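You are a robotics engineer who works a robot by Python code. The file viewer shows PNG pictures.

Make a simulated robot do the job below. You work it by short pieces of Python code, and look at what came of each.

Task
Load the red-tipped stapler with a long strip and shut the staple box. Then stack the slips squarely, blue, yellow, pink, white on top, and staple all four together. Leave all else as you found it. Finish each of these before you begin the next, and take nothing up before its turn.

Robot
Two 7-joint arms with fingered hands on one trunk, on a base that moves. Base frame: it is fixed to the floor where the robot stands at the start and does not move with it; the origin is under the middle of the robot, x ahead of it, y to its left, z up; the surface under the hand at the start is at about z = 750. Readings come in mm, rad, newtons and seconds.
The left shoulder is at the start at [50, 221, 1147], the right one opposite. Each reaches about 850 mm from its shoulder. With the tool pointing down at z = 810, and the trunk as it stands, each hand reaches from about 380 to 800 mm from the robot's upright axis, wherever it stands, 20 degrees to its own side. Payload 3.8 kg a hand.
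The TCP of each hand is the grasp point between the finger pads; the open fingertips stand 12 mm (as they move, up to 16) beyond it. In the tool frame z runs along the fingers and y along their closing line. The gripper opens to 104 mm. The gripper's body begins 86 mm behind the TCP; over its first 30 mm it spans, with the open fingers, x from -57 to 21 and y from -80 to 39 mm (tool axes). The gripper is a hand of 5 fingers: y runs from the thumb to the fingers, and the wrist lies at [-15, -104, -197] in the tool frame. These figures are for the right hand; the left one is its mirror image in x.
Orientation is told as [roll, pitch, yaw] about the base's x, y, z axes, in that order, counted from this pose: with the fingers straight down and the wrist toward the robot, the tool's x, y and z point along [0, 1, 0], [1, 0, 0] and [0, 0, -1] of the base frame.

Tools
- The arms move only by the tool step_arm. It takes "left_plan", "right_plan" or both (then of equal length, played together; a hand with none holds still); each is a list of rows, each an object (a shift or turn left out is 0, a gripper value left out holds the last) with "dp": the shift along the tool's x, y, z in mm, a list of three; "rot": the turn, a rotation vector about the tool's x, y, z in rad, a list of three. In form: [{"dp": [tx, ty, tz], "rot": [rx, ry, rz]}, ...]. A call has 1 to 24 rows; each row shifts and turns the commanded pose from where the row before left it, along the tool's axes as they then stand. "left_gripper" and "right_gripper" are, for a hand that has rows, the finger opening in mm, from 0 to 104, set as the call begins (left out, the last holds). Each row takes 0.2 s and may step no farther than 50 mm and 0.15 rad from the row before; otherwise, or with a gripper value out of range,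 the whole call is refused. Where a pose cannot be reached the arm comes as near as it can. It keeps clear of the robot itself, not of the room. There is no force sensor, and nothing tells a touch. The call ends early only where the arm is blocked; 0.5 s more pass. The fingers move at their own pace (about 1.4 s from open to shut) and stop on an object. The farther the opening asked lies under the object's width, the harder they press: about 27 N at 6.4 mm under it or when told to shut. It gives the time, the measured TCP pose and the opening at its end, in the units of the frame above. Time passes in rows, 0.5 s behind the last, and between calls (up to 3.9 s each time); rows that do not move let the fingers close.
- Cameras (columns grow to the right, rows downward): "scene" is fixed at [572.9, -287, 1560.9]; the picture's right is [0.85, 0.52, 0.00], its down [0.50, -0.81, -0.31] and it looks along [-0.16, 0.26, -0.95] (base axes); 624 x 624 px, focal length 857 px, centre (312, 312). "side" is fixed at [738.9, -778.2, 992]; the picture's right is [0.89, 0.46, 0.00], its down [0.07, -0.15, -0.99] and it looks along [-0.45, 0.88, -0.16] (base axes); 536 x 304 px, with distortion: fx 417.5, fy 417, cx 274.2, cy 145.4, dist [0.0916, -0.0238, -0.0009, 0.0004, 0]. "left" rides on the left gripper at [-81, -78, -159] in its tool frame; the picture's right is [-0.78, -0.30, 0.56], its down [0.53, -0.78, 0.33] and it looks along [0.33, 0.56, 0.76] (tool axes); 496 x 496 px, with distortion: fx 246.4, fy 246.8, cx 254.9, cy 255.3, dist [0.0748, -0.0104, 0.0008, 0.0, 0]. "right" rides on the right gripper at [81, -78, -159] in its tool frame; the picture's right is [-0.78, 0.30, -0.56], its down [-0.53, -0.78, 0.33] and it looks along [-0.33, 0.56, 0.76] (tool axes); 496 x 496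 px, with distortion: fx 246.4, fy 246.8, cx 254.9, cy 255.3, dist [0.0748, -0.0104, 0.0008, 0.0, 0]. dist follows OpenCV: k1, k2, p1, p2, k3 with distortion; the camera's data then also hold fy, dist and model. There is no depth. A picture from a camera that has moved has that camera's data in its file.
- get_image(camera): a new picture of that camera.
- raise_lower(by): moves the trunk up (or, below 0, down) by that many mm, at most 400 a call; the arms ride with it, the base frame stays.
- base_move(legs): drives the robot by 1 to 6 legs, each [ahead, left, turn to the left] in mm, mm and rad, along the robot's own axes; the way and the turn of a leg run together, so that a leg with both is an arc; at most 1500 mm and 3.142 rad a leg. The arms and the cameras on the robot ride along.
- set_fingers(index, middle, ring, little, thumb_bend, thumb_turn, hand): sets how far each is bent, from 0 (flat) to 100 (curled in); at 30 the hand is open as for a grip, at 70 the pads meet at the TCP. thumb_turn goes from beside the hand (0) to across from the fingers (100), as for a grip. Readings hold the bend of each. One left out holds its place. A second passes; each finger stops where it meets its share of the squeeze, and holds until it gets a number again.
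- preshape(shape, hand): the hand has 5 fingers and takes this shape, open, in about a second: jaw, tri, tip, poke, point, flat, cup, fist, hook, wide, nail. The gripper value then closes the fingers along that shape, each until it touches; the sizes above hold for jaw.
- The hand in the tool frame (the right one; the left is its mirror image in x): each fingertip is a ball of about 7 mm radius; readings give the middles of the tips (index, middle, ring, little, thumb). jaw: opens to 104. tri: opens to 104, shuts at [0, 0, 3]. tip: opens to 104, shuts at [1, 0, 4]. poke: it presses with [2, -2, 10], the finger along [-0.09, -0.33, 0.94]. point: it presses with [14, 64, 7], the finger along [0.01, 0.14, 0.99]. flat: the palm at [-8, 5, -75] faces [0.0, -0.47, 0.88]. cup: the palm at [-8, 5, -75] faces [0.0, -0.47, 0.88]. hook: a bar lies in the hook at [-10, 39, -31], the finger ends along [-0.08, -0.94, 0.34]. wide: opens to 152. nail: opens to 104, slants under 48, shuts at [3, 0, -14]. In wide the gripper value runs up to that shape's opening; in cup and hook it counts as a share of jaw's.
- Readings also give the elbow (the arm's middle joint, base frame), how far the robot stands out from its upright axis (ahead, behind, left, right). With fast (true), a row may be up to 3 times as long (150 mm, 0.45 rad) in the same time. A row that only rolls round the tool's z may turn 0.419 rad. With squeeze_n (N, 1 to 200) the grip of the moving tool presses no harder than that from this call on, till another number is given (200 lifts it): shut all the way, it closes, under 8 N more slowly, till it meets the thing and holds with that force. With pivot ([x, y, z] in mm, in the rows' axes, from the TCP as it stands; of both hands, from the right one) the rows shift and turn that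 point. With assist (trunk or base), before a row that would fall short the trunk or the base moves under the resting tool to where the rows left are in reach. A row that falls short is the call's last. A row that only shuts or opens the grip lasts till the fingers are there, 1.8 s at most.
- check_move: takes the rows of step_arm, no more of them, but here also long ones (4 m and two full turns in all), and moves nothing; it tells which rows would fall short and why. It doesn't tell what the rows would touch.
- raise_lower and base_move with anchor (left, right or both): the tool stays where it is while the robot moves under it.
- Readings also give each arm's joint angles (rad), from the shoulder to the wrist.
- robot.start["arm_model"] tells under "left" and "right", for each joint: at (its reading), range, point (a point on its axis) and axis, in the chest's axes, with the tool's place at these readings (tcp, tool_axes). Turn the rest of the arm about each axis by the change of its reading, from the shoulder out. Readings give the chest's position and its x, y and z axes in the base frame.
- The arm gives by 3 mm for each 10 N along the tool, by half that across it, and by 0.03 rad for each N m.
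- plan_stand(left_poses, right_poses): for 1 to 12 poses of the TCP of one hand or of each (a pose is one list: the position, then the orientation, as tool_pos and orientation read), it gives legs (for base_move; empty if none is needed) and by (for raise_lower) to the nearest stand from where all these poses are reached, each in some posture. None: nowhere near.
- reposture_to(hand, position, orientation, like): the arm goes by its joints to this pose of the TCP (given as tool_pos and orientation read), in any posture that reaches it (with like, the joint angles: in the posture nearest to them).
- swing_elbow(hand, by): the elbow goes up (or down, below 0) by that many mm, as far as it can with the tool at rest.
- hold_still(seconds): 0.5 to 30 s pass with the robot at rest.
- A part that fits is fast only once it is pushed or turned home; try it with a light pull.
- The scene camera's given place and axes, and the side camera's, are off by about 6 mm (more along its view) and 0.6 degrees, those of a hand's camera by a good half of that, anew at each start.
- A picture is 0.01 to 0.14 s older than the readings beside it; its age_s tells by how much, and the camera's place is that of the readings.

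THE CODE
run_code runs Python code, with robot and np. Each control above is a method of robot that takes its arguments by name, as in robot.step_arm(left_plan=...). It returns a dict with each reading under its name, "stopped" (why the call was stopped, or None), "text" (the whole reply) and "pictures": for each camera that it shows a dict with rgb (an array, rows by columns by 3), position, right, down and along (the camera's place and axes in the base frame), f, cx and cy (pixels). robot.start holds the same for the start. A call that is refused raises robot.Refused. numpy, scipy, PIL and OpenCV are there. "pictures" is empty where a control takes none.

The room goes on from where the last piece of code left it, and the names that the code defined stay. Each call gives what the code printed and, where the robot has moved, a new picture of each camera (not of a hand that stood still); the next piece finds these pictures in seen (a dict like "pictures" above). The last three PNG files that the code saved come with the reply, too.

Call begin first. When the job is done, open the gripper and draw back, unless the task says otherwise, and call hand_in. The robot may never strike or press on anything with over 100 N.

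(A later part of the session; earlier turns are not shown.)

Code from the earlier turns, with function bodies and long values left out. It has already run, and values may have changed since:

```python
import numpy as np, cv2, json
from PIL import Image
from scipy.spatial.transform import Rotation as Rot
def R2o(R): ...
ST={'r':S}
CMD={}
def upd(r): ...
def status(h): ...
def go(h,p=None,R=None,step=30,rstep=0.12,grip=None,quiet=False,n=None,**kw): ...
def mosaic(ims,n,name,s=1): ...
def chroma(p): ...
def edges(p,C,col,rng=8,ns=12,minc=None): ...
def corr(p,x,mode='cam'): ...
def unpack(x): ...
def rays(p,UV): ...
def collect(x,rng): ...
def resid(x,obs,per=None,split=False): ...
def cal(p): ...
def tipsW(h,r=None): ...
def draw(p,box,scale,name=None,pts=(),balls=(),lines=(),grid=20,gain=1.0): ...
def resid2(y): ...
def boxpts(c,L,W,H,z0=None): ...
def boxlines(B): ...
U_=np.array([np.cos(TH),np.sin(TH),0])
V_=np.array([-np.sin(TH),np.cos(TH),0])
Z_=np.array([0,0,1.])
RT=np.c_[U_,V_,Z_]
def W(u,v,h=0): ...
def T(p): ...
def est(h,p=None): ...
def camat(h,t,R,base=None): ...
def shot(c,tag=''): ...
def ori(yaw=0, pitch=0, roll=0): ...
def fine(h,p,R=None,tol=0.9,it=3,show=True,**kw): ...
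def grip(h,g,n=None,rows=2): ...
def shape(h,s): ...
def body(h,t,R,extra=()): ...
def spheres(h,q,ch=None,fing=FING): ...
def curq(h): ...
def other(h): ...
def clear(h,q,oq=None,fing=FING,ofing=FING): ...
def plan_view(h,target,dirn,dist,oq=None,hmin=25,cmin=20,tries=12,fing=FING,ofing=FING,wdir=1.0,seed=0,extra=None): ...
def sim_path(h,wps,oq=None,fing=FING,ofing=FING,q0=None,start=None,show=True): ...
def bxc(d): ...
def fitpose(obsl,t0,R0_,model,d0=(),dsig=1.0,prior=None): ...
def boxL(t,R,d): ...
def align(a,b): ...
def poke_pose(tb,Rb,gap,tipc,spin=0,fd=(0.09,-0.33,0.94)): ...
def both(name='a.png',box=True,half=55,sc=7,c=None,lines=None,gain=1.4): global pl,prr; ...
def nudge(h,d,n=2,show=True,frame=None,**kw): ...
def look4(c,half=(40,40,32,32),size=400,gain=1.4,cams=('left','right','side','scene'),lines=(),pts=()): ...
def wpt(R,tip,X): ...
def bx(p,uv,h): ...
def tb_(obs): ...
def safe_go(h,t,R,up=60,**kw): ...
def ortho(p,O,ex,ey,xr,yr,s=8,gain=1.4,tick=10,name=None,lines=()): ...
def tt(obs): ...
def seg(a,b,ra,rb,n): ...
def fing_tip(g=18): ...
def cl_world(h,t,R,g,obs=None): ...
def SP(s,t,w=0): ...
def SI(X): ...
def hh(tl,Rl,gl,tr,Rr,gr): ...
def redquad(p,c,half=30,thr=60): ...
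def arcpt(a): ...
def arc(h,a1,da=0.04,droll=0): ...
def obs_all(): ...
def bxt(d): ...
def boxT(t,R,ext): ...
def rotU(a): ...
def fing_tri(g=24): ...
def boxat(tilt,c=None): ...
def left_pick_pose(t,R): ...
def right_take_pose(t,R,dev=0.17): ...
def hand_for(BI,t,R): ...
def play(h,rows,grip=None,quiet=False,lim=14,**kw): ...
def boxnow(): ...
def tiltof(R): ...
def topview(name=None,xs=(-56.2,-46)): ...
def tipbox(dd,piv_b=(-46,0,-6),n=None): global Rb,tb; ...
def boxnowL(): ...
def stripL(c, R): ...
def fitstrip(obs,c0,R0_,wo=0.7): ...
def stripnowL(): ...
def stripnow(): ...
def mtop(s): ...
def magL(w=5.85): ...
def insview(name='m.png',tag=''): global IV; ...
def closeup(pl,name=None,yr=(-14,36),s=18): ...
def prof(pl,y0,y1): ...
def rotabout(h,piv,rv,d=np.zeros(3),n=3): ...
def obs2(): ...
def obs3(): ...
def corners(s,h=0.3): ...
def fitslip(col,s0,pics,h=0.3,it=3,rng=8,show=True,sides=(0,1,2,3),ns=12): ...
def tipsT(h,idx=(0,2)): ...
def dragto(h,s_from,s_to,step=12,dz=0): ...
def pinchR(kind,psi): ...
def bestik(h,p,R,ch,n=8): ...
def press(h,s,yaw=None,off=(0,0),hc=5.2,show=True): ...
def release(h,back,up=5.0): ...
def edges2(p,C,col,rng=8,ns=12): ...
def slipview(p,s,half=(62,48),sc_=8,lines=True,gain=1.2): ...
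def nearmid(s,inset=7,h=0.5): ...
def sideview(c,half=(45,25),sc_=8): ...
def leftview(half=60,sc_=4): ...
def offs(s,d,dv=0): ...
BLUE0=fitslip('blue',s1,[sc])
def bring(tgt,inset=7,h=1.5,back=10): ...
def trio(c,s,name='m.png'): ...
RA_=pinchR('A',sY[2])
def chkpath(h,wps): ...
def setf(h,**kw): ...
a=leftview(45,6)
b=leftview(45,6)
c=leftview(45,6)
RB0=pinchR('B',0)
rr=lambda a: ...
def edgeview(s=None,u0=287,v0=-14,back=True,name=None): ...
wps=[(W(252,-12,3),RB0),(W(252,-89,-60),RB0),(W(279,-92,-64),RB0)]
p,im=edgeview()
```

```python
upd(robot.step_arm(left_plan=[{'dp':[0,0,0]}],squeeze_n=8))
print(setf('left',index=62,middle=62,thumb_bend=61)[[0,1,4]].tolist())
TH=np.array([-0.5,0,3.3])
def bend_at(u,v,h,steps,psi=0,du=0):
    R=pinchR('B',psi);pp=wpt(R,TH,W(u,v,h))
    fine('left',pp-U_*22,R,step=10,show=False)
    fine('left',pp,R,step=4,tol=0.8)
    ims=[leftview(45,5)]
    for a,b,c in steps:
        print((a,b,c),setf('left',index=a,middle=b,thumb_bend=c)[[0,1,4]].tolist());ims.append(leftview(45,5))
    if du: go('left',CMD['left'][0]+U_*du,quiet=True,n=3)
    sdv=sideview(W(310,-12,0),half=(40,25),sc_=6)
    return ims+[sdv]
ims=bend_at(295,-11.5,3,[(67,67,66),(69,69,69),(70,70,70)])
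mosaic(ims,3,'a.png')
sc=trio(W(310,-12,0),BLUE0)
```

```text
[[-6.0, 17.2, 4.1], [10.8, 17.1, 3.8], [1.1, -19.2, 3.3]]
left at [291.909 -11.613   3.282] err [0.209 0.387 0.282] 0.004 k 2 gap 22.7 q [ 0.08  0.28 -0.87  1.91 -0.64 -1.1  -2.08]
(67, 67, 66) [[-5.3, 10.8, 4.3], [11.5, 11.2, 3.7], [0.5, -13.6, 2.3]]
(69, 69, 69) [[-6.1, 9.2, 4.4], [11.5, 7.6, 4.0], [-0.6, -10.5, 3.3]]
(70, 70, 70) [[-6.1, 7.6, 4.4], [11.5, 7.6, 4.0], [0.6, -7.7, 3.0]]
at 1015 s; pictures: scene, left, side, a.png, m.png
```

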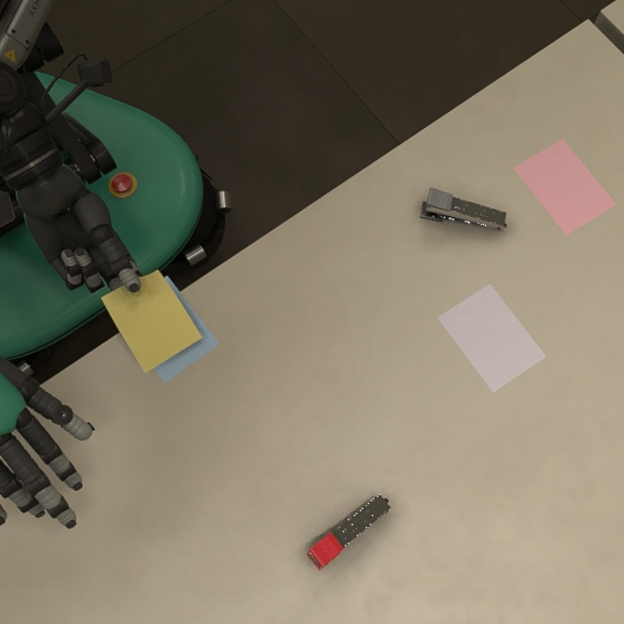

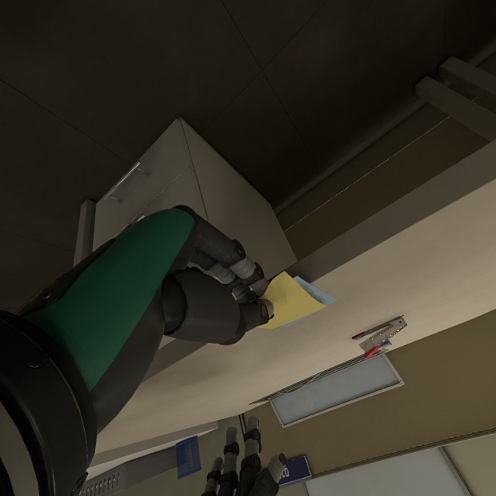

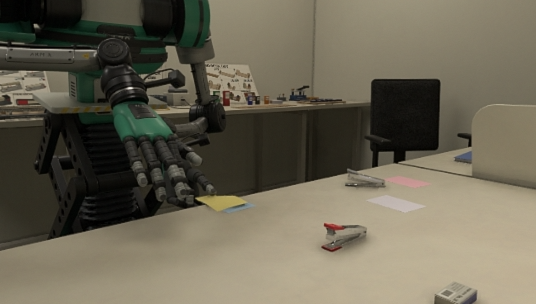

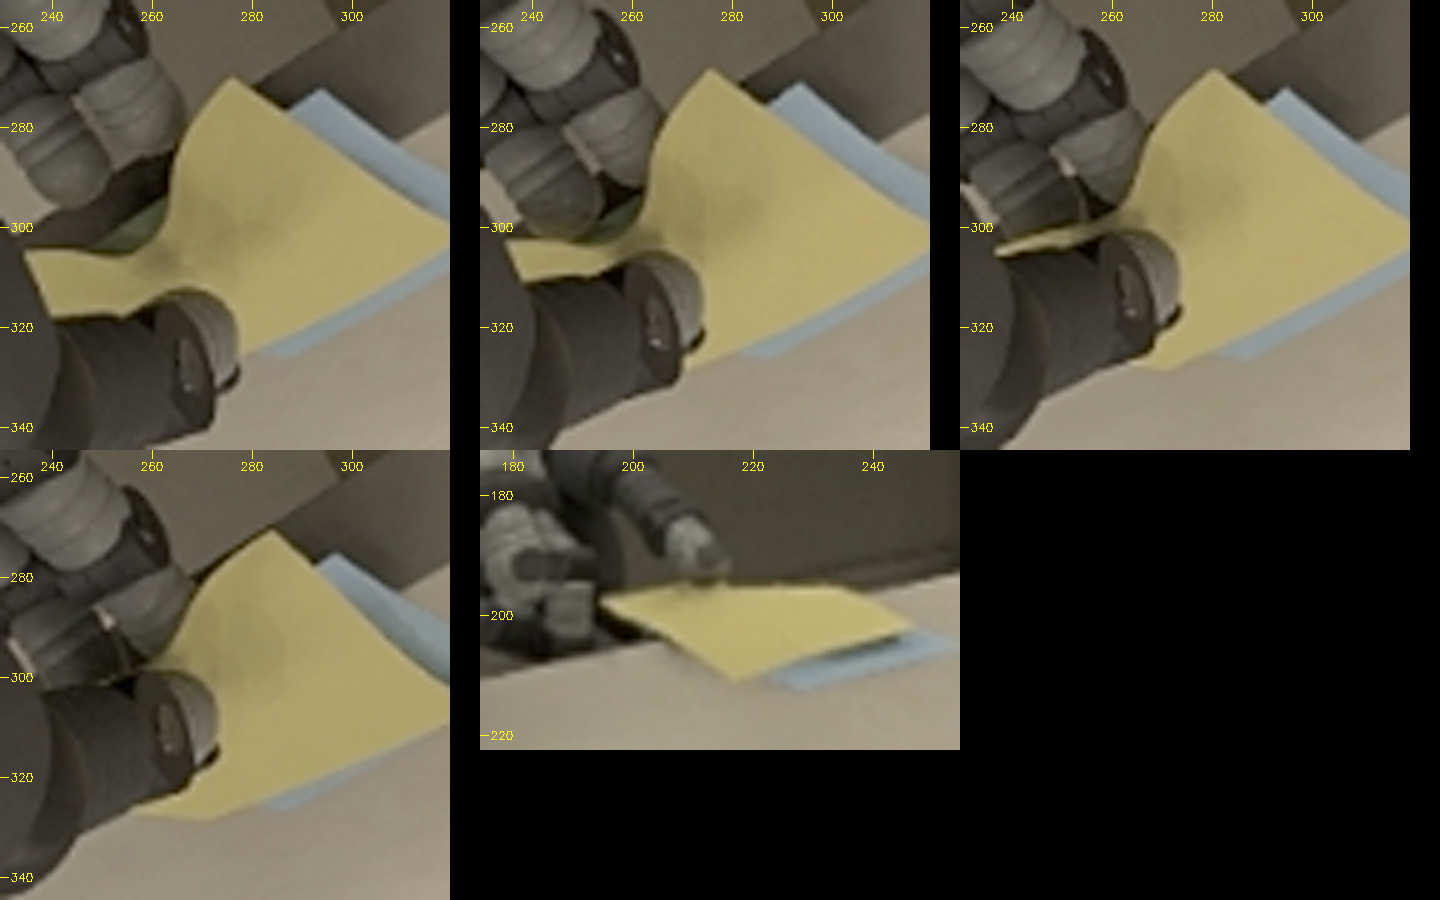

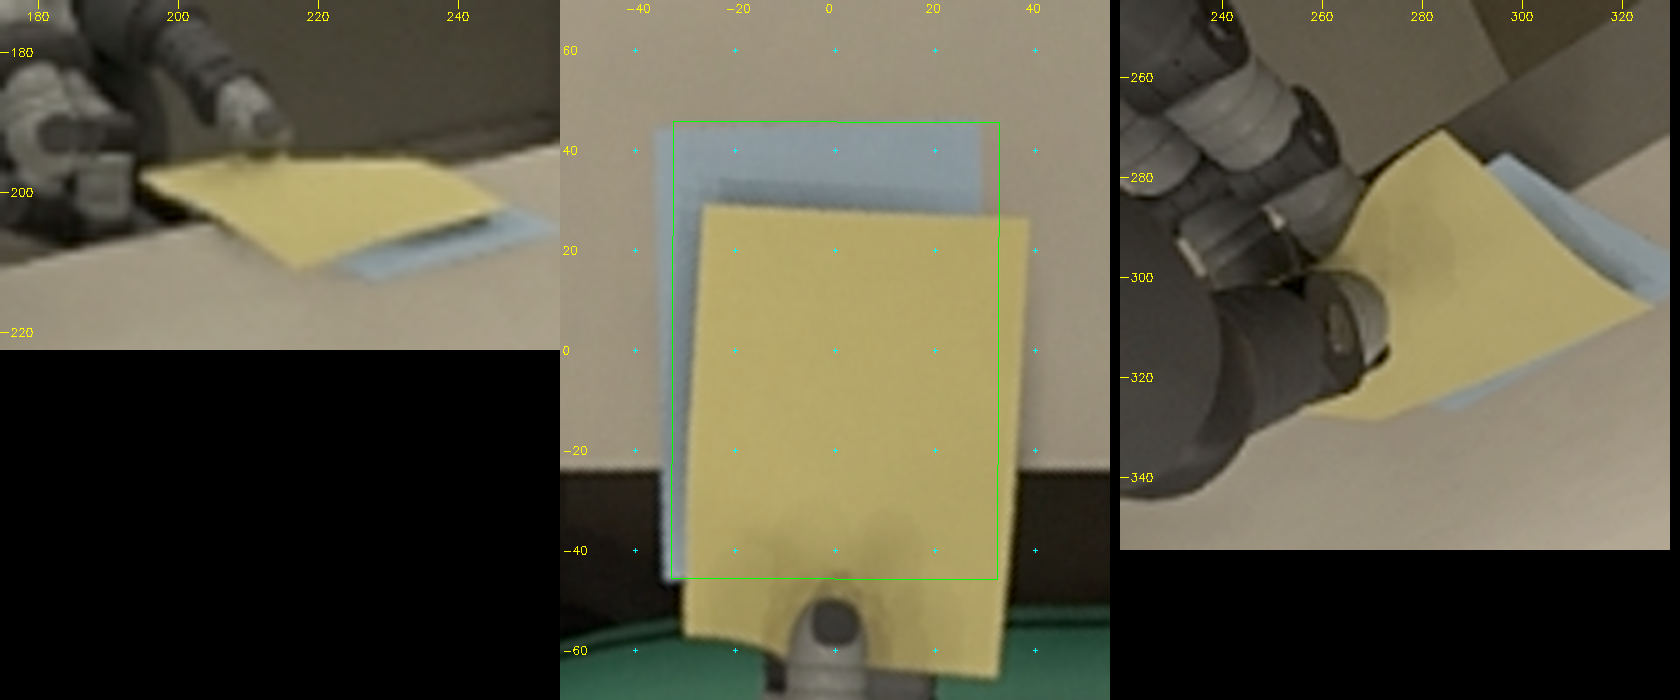

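```python
ims=[]
for a,b,c in [(70,71,71),(70.5,72,71.3)]:
    print((a,b,c),setf('left',index=a,middle=b,thumb_bend=c)[[0,1,4]].tolist());ims.append(leftview(45,5));ims.append(sideview(W(310,-12,0),half=(40,25),sc_=6))
go('left',CMD['left'][0]+U_*3,quiet=True,n=3)
def letgo(back=25):
    setf('left',index=69,middle=69,thumb_bend=69)
    setf('left',index=63,middle=63,thumb_bend=62)
    go('left',CMD['left'][0]-U_*back,quiet=True,step=6)
letgo()
mosaic(ims,4,'a.png')
p,im=edgeview(u0=290);Image.fromarray(im).save('b.png')
sc=trio(W(310,-12,0),BLUE0)
```

```text
(70, 71, 71) [[-6.1, 7.6, 4.4], [10.6, 4.9, 1.9], [-0.2, -7.3, 2.4]]
(70.5, 72, 71.3) [[-6.1, 7.6, 4.4], [11.0, 3.8, 0.9], [-0.2, -7.3, 2.4]]
at 1027 s; pictures: scene, left, side, a.png, b.png, m.png
```

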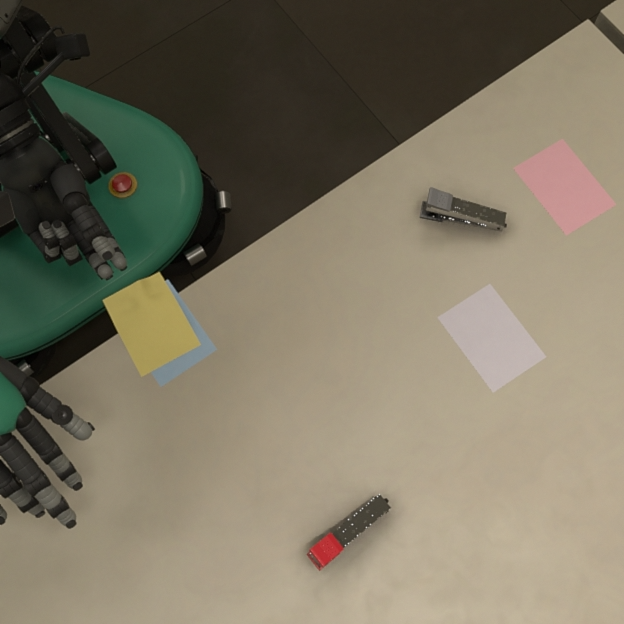

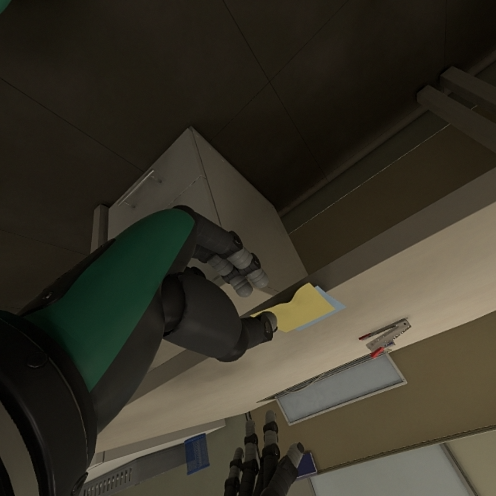

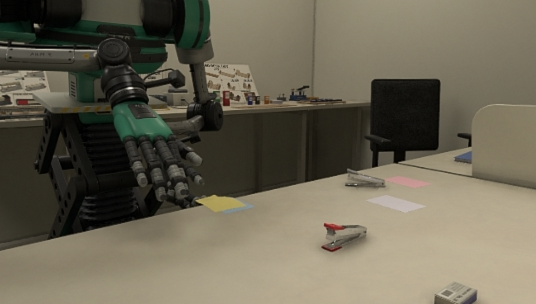

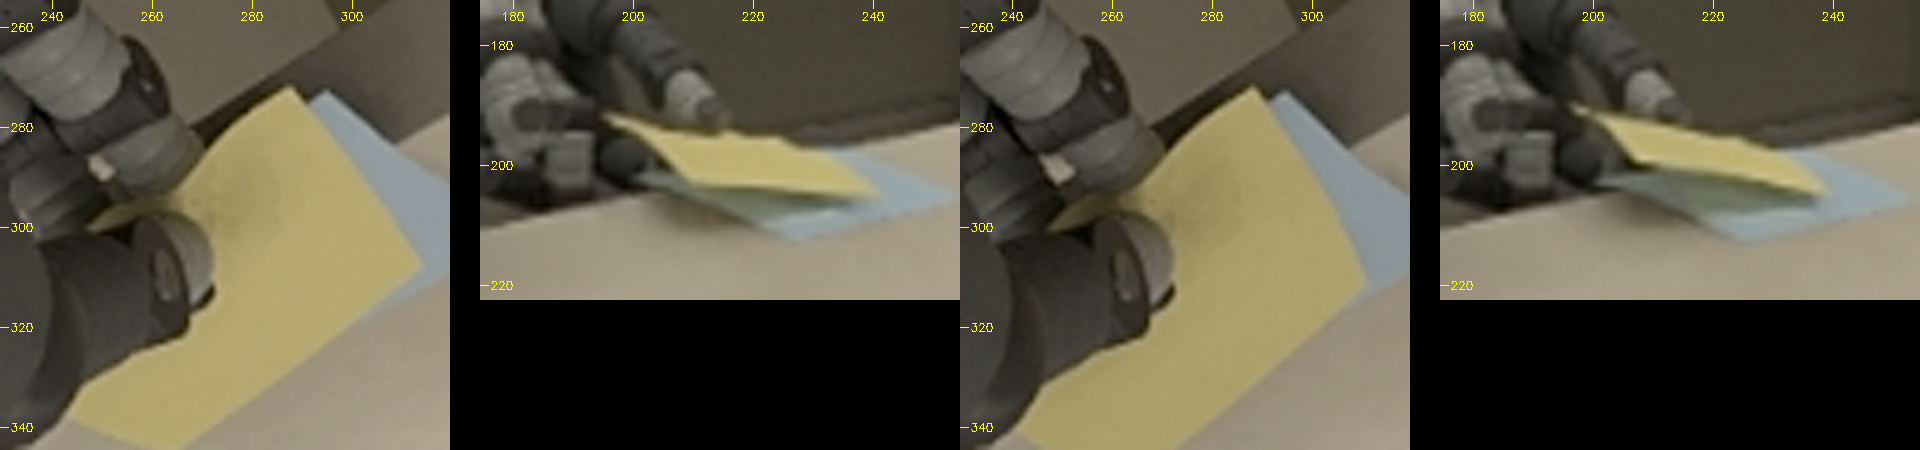

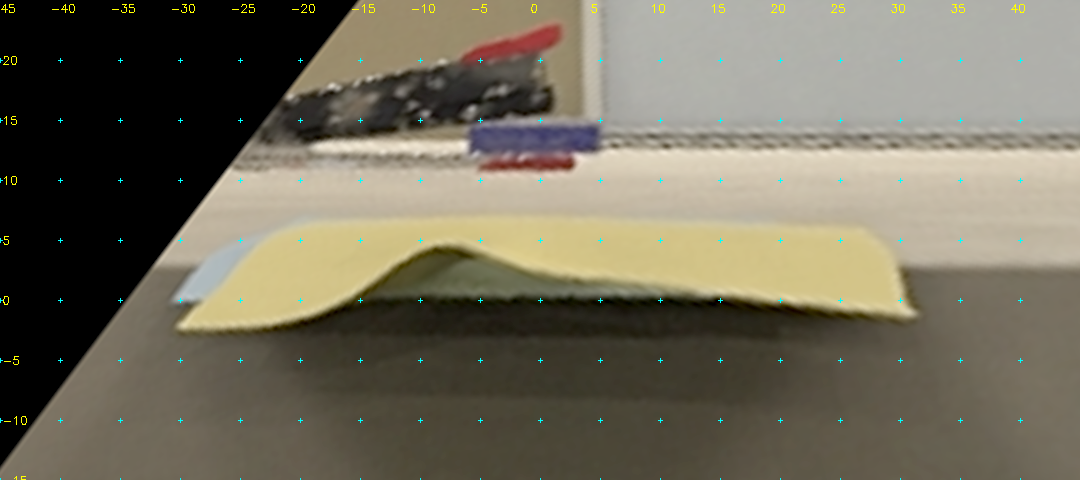

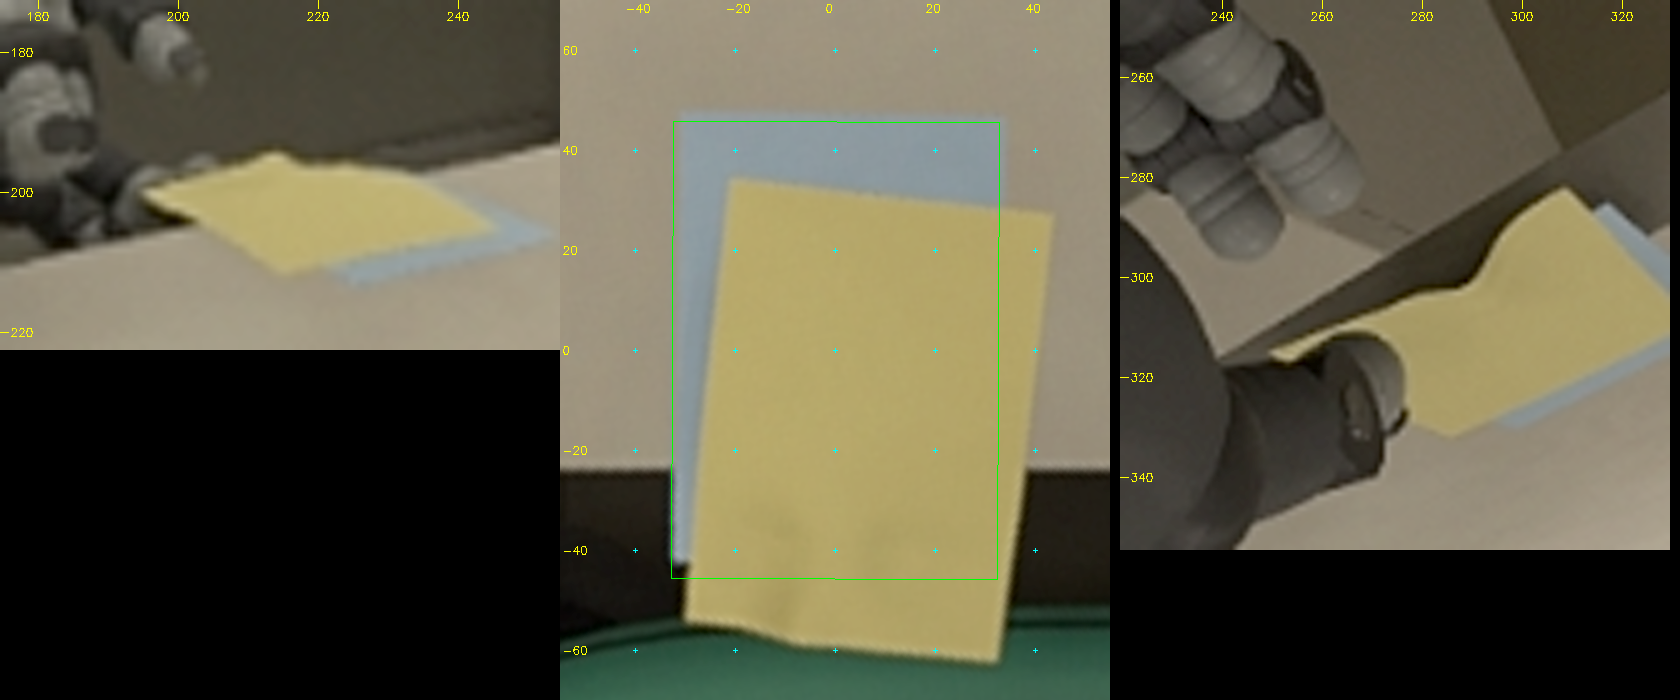

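```python
ims=bend_at(296.5,-6,2.0,[(68,68,68),(70,70,70),(70.4,70.4,71)])
letgo()
mosaic(ims,3,'a.png')
p,im=edgeview(u0=290);Image.fromarray(im).save('b.png')
sc=trio(W(310,-12,0),BLUE0)
```

```text
left at [293.769  -6.253   2.066] err [0.569 0.247 0.066] 0.006 k 1 gap 20.0 q [ 0.07  0.3  -0.87  1.91 -0.63 -1.09 -2.08]
(68, 68, 68) [[-5.6, 10.5, 4.1], [11.1, 10.1, 3.8], [0.1, -11.4, 2.8]]
(70, 70, 70) [[-5.7, 7.4, 3.3], [11.2, 6.3, 3.9], [0.4, -8.3, 3.5]]
(70.4, 70.4, 71) [[-5.7, 7.4, 3.3], [11.2, 6.3, 3.9], [0.0, -6.9, 1.4]]
at 1043 s; pictures: scene, left, side, a.png, b.png, m.png
```

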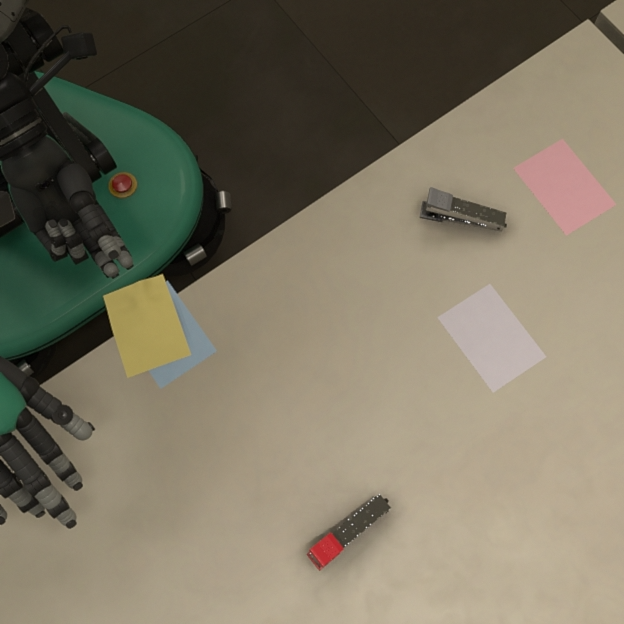

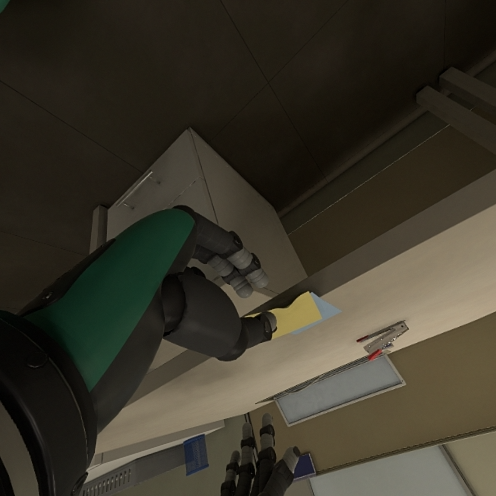

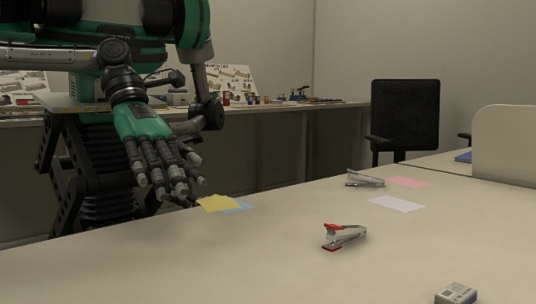

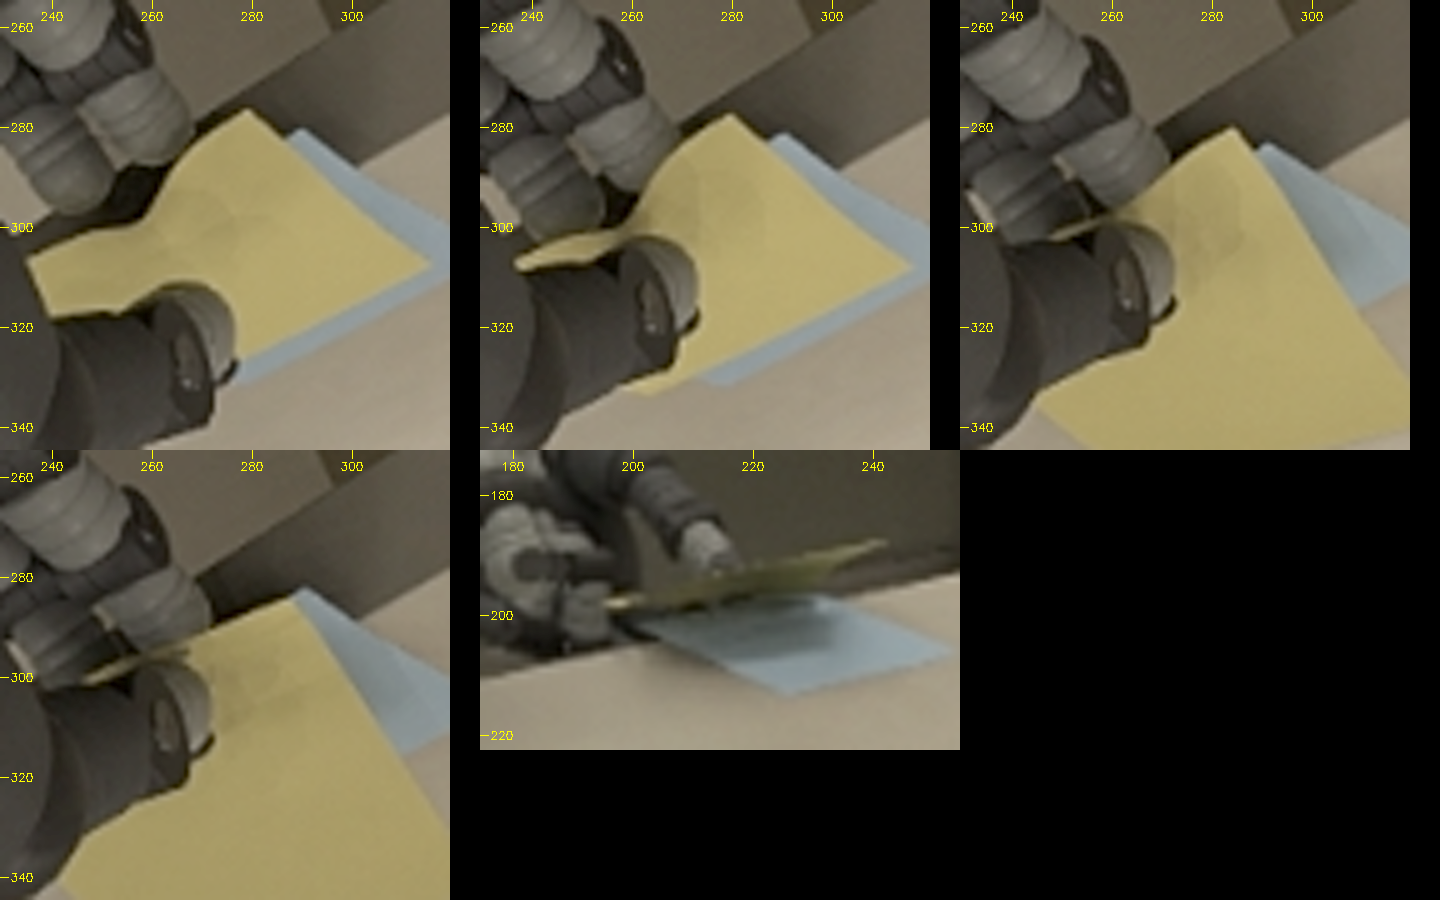

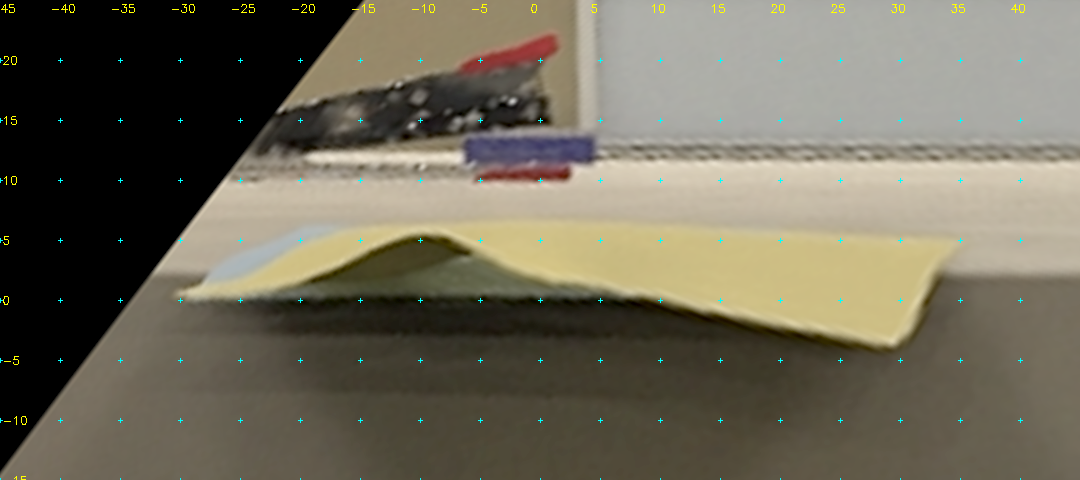

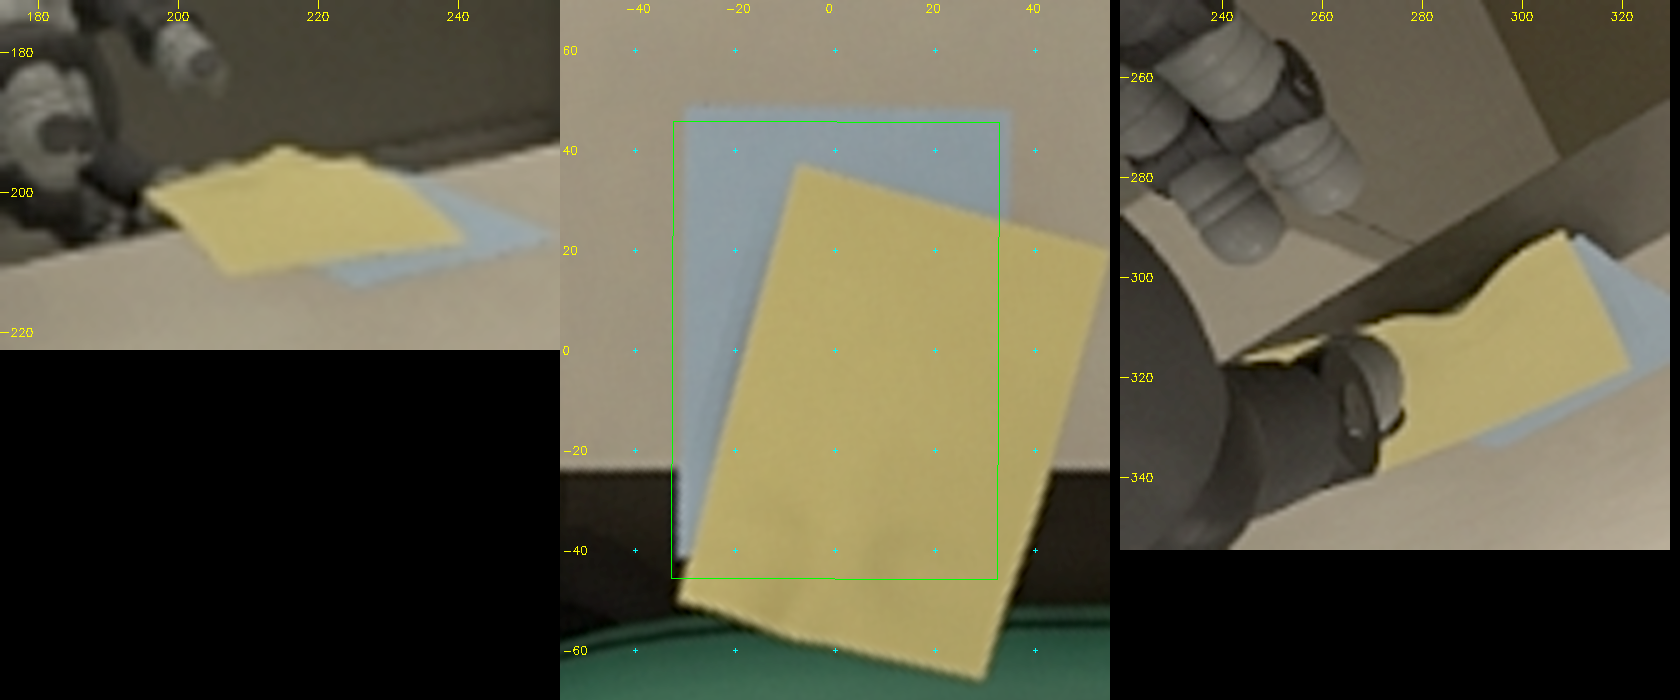

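```python
ims=bend_at(299.3,-6.3,2.0,[(68,68,68),(70,70,70),(71.2,71.8,71.2)],psi=-0.27)
rotabout('left',W(299.3,-6.3,2),Z_*0.27,n=6)
ims.append(slipview(shot('scene'),BLUE0,half=(60,55),sc_=4))
letgo()
mosaic(ims,3,'a.png')
p,im=edgeview(u0=292);Image.fromarray(im).save('b.png')
sc=trio(W(310,-12,0),BLUE0)
```

```text
left at [296.182  -6.049   2.351] err [ 0.196 -0.147  0.351] 0.006 k 0 gap 20.0 q [ 0.13  0.51 -0.88  1.99 -0.37 -0.9  -2.22]
(68, 68, 68) [[-5.6, 10.3, 3.5], [10.3, 9.8, 3.9], [-0.3, -10.7, 3.4]]
(70, 70, 70) [[-6.2, 7.8, 3.8], [10.9, 7.0, 4.0], [0.7, -8.0, 2.5]]
(71.2, 71.8, 71.2) [[-6.2, 7.8, 3.8], [11.3, 5.0, 3.7], [0.8, -6.6, 3.1]]
at 1061 s; pictures: scene, left, side, a.png, b.png, m.png
```

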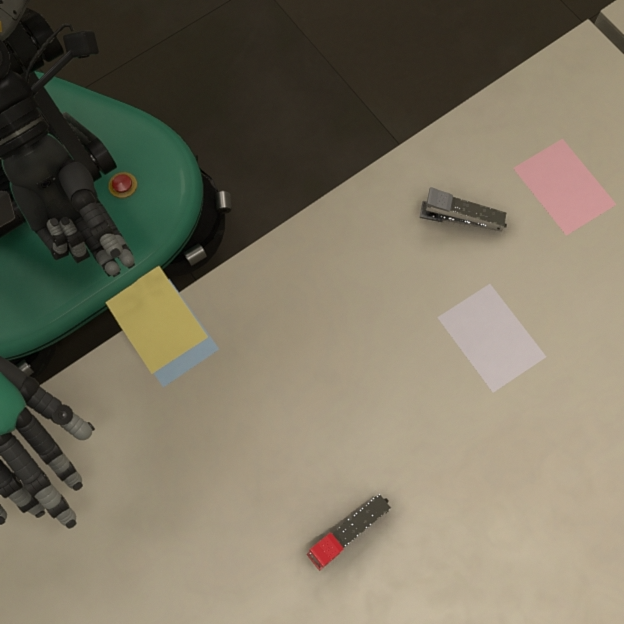

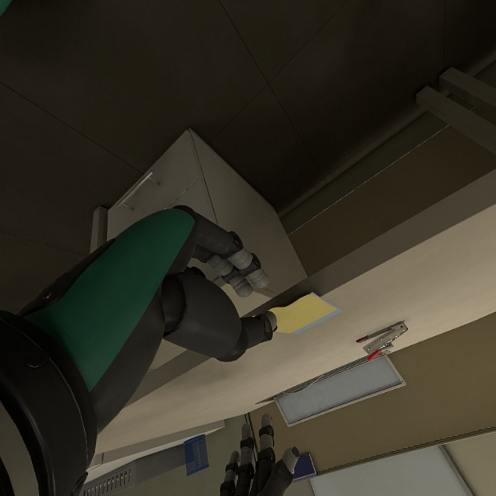

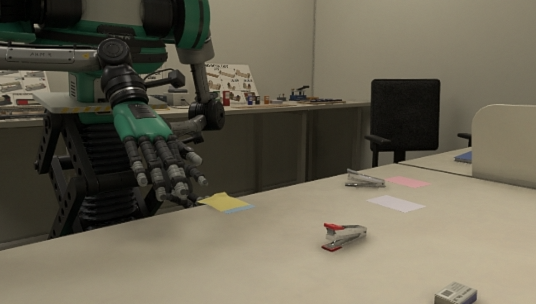

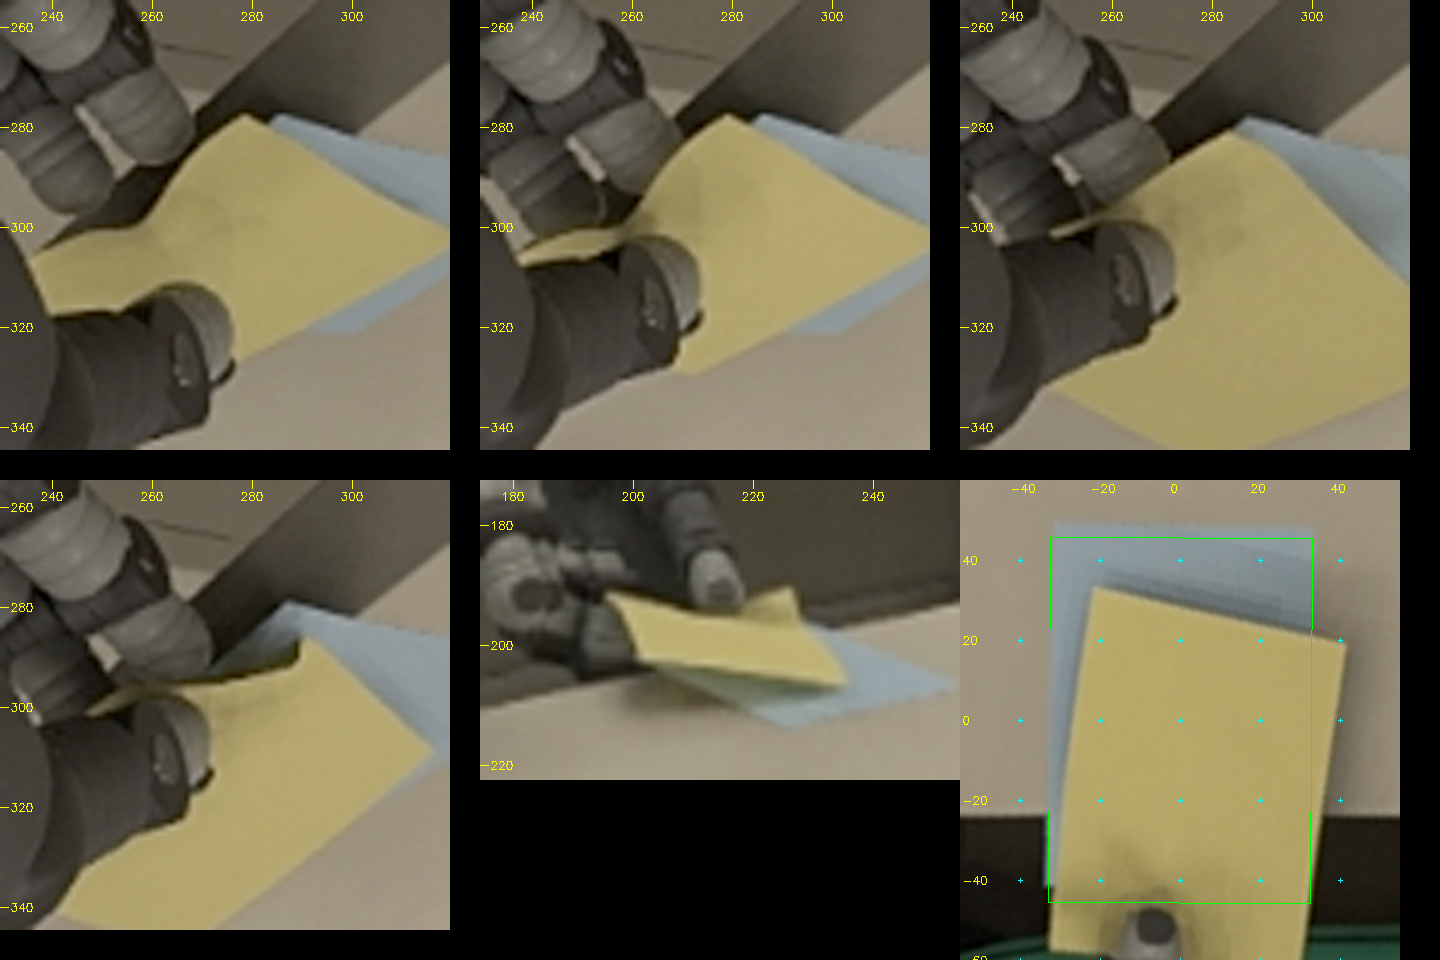

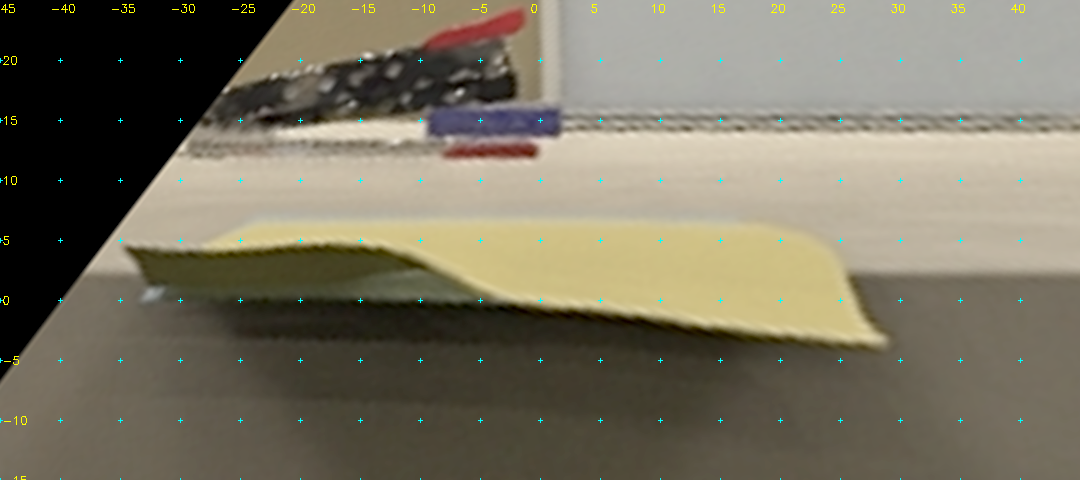

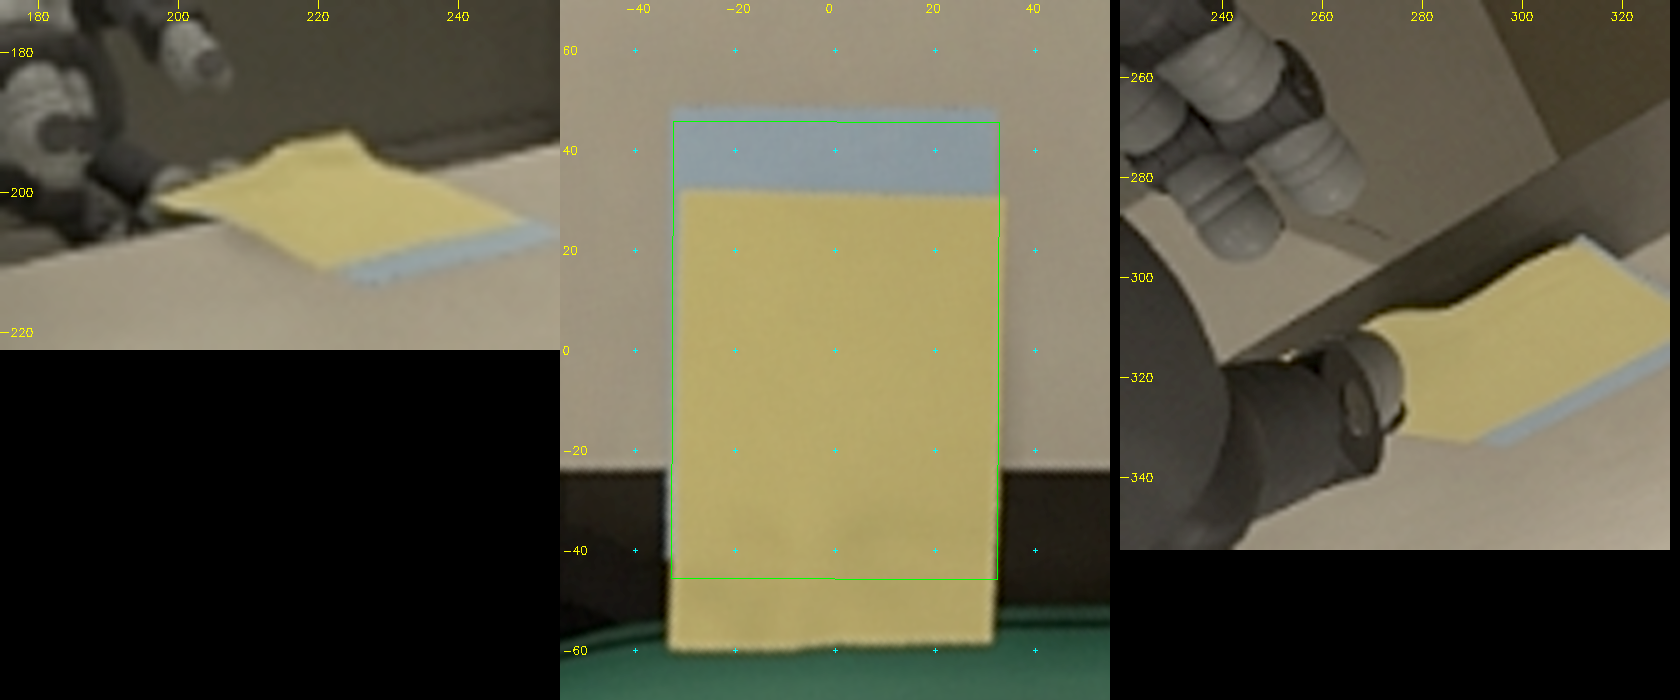

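```python
sc=shot('scene')
sY=fitslip('yellow',(334.5,-12.5,-0.015),[sc],rng=4,sides=(0,1,2))
sB=fitslip('blue',(351.8,-12,0.0),[sc],rng=3,sides=(1,))
print(sY,sB)
go('left',W(240,60,20),RB0,quiet=True,step=20);go('left',W(245,190,50),RB0,quiet=True,step=25)
go('right',CMD['right'][0]+Z_*40,quiet=True)
shape('right','tip');r=grip('right',32,200,rows=5)
RP=ori(np.pi/2)
print(RT.T@RP)
wps=[(W(330,-120,110),ori(0.8)),(W(275,-12,60),RP),(W(275,-12,0),RP),(W(305,-12,0),RP)]
chkpath('right',wps);sim_path('right',wps)
```

```text
yellow u 334.5 v -12.6 yaw -0.0343 n [13, 12, 13, 0] side res [-0.24, 0.01, -0.67, None] rms 0.49
blue u 351.9 v -12.0 yaw -0.0089 n [0, 12, 0, 0] side res [None, -0.01, None, None] rms 0.06
[334.547 -12.638  -0.034] [351.887 -12.001  -0.009]
right gap 34.2 tips [[0.2, 23.1, 4.3], [-8.6, -3.4, -47.4], [-25.1, -6.2, -54.9], [-36.0, -8.2, -61.3], [0.6, -23.4, 3.2]] bend [57.0, 93.0, 95.0, 96.0, 57.0, 100.0]
[[-1.  0.  0.]
 [ 0.  1.  0.]
 [ 0.  0. -1.]]
8 every row is in reach
right fingertips at the last pose, as now bent (base frame): [[287.0, -106.0, 743.0], [285.0, -134.0, 794.0], [299.0, -143.0, 802.0], [309.0, -148.0, 808.0], [269.0, -149.0, 744.0]]
  leg: ikerr 0.0 0.000 margin 0.51 clear 277 h 92 [ 1.16  0.87 -1.21  1.97  1.05 -1.    0.28]
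  leg: ikerr 0.0 0.000 margin 0.57 clear 136 h 48 [ 1.1   0.54 -1.25  1.72  1.39 -1.06 -0.57]
  leg: ikerr 0.0 0.000 margin 0.85 clear 119 h -12 [ 0.99  0.5  -1.26  1.61  1.33 -0.99 -0.67]
  leg: ikerr 0.0 0.000 margin 0.84 clear 127 h -12 [ 1.    0.44 -1.2   1.48  1.37 -1.03 -0.76]
at 1069 s; pictures: scene, right, left, side
```

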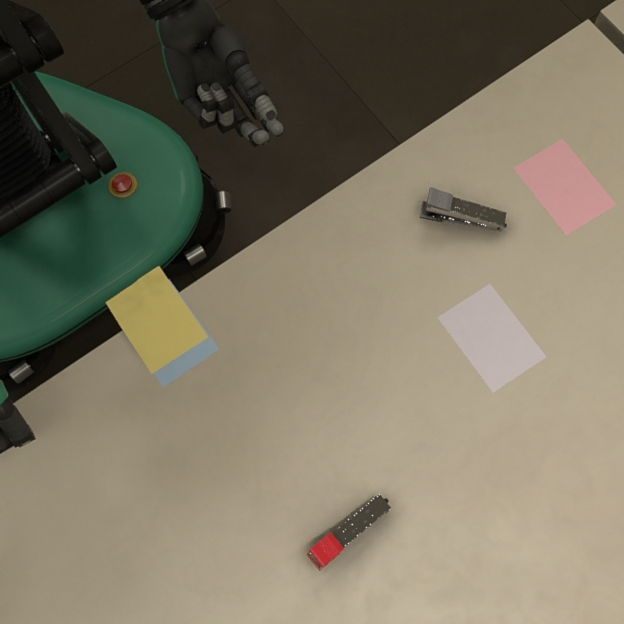

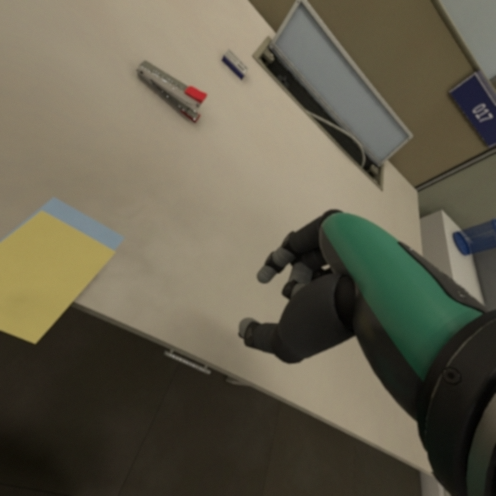

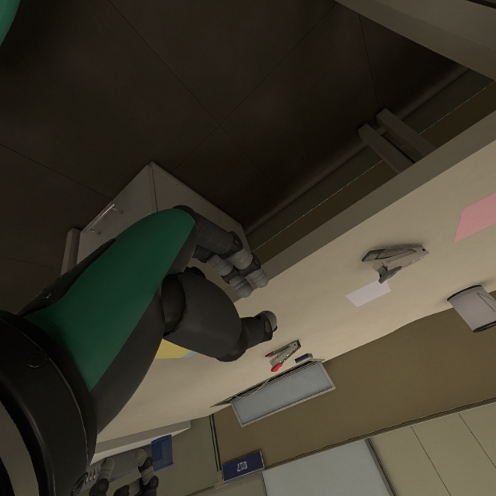

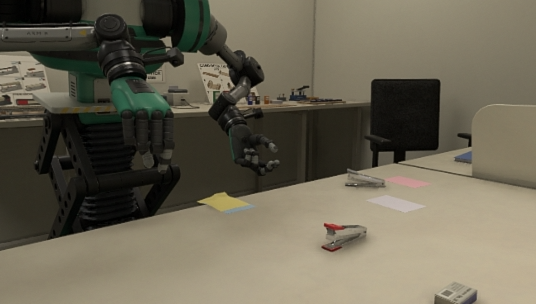

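```python
PM_=np.array([0.4,-0.15,3.7])
def pushR(da=0): return ori(np.pi/2-0.015+da)
def pushpose(uf,v,da=0,h=-2.5): 
    R=pushR(da);return wpt(R,PM_,W(uf-7.05,v,h)),R
go('right',W(330,-120,110),ori(0.8),quiet=True,step=25)
p,R=pushpose(276,-12.3);go('right',p+Z_*55,R,quiet=True,step=25)
fine('right',p,R,step=12)
p,R=pushpose(287,-12.3);fine('right',p,R,step=4)
p,R=pushpose(299,-12.3);go('right',p,R,quiet=True,step=1.5)
sc=shot('scene');print(tipsT('right',(0,4))[0])
sY=fitslip('yellow',(344.7,-12.3,-0.02),[sc],rng=4,sides=(0,1,2))
mosaic([sideview(W(310,-12,0),half=(40,25),sc_=7),slipview(sc,BLUE0,half=(70,55),sc_=5),draw(shot('right'),(150,220,330,400),4)],3,'m.png')
```

```text
right at [269.96  -12.034   1.482] err [0.608 0.122 0.282] 0.005 k 3 gap 34.2 q [ 1.11  0.54 -1.42  1.64  1.4  -0.88 -0.59]
right at [280.401 -12.359   1.456] err [ 0.049 -0.203  0.256] 0.004 k 3 gap 34.2 q [ 1.12  0.52 -1.41  1.6   1.43 -0.89 -0.63]
[[290.8   5.   -1.1]
 [289.5 -31.    0.3]]
yellow u 343.2 v -11.1 yaw 0.0194 n [13, 12, 10, 0] side res [-0.28, -0.01, -0.77, None] rms 0.49
at 1081 s; pictures: scene, right, side
```

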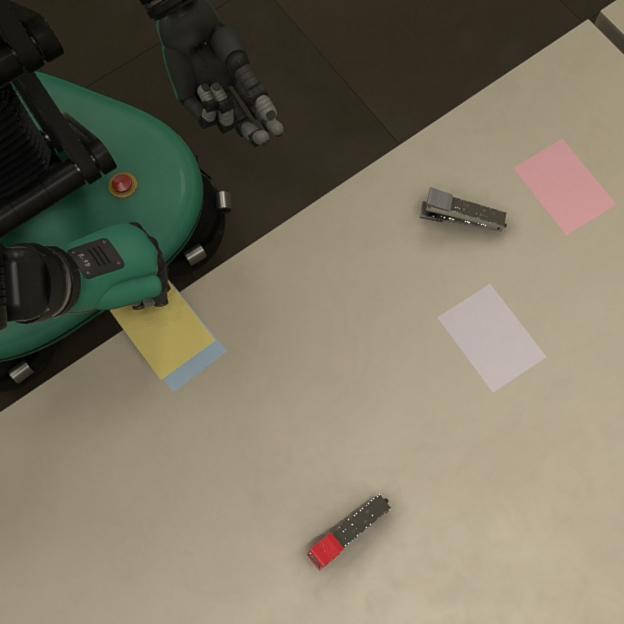

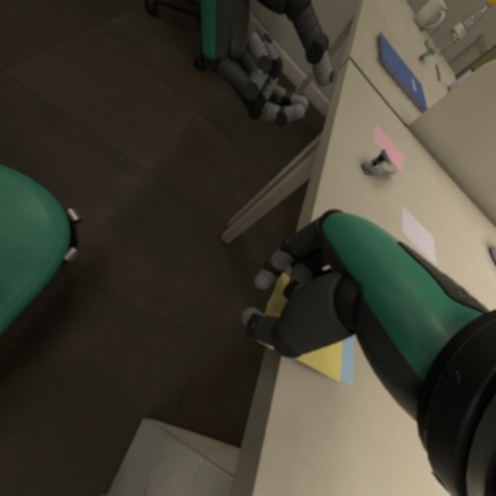

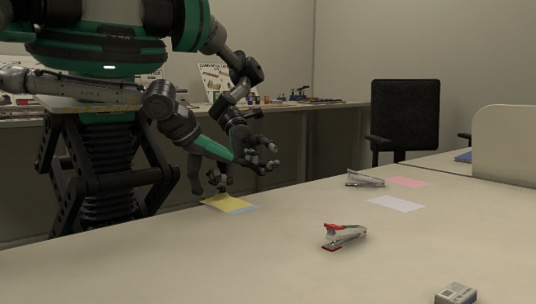

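```python
sB=fitslip('blue',(358,-12,0.0),[sc],rng=5,sides=(1,))
print(ST['r']['right_fingertips'],ST['r']['right_finger_gap'],ST['r']['right_bend'])
mosaic([sideview(W(310,-12,0),half=(40,25),sc_=7),slipview(sc,BLUE0,half=(70,55),sc_=5),draw(shot('right'),(220,250,370,400),4)],3,'m.png')
```

```text
blue u 360.2 v -11.9 yaw 0.0511 n [0, 12, 0, 0] side res [None, 0.01, None, None] rms 0.07
[[0.9, 17.9, 3.0], [-8.4, -4.1, -49.8], [-24.4, -7.4, -55.9], [-36.3, -7.7, -62.9], [1.6, -18.1, 1.7]] 29.3 [62.0, 94.0, 96.0, 97.0, 60.0, 100.0]
at 1081 s; pictures: m.png
```

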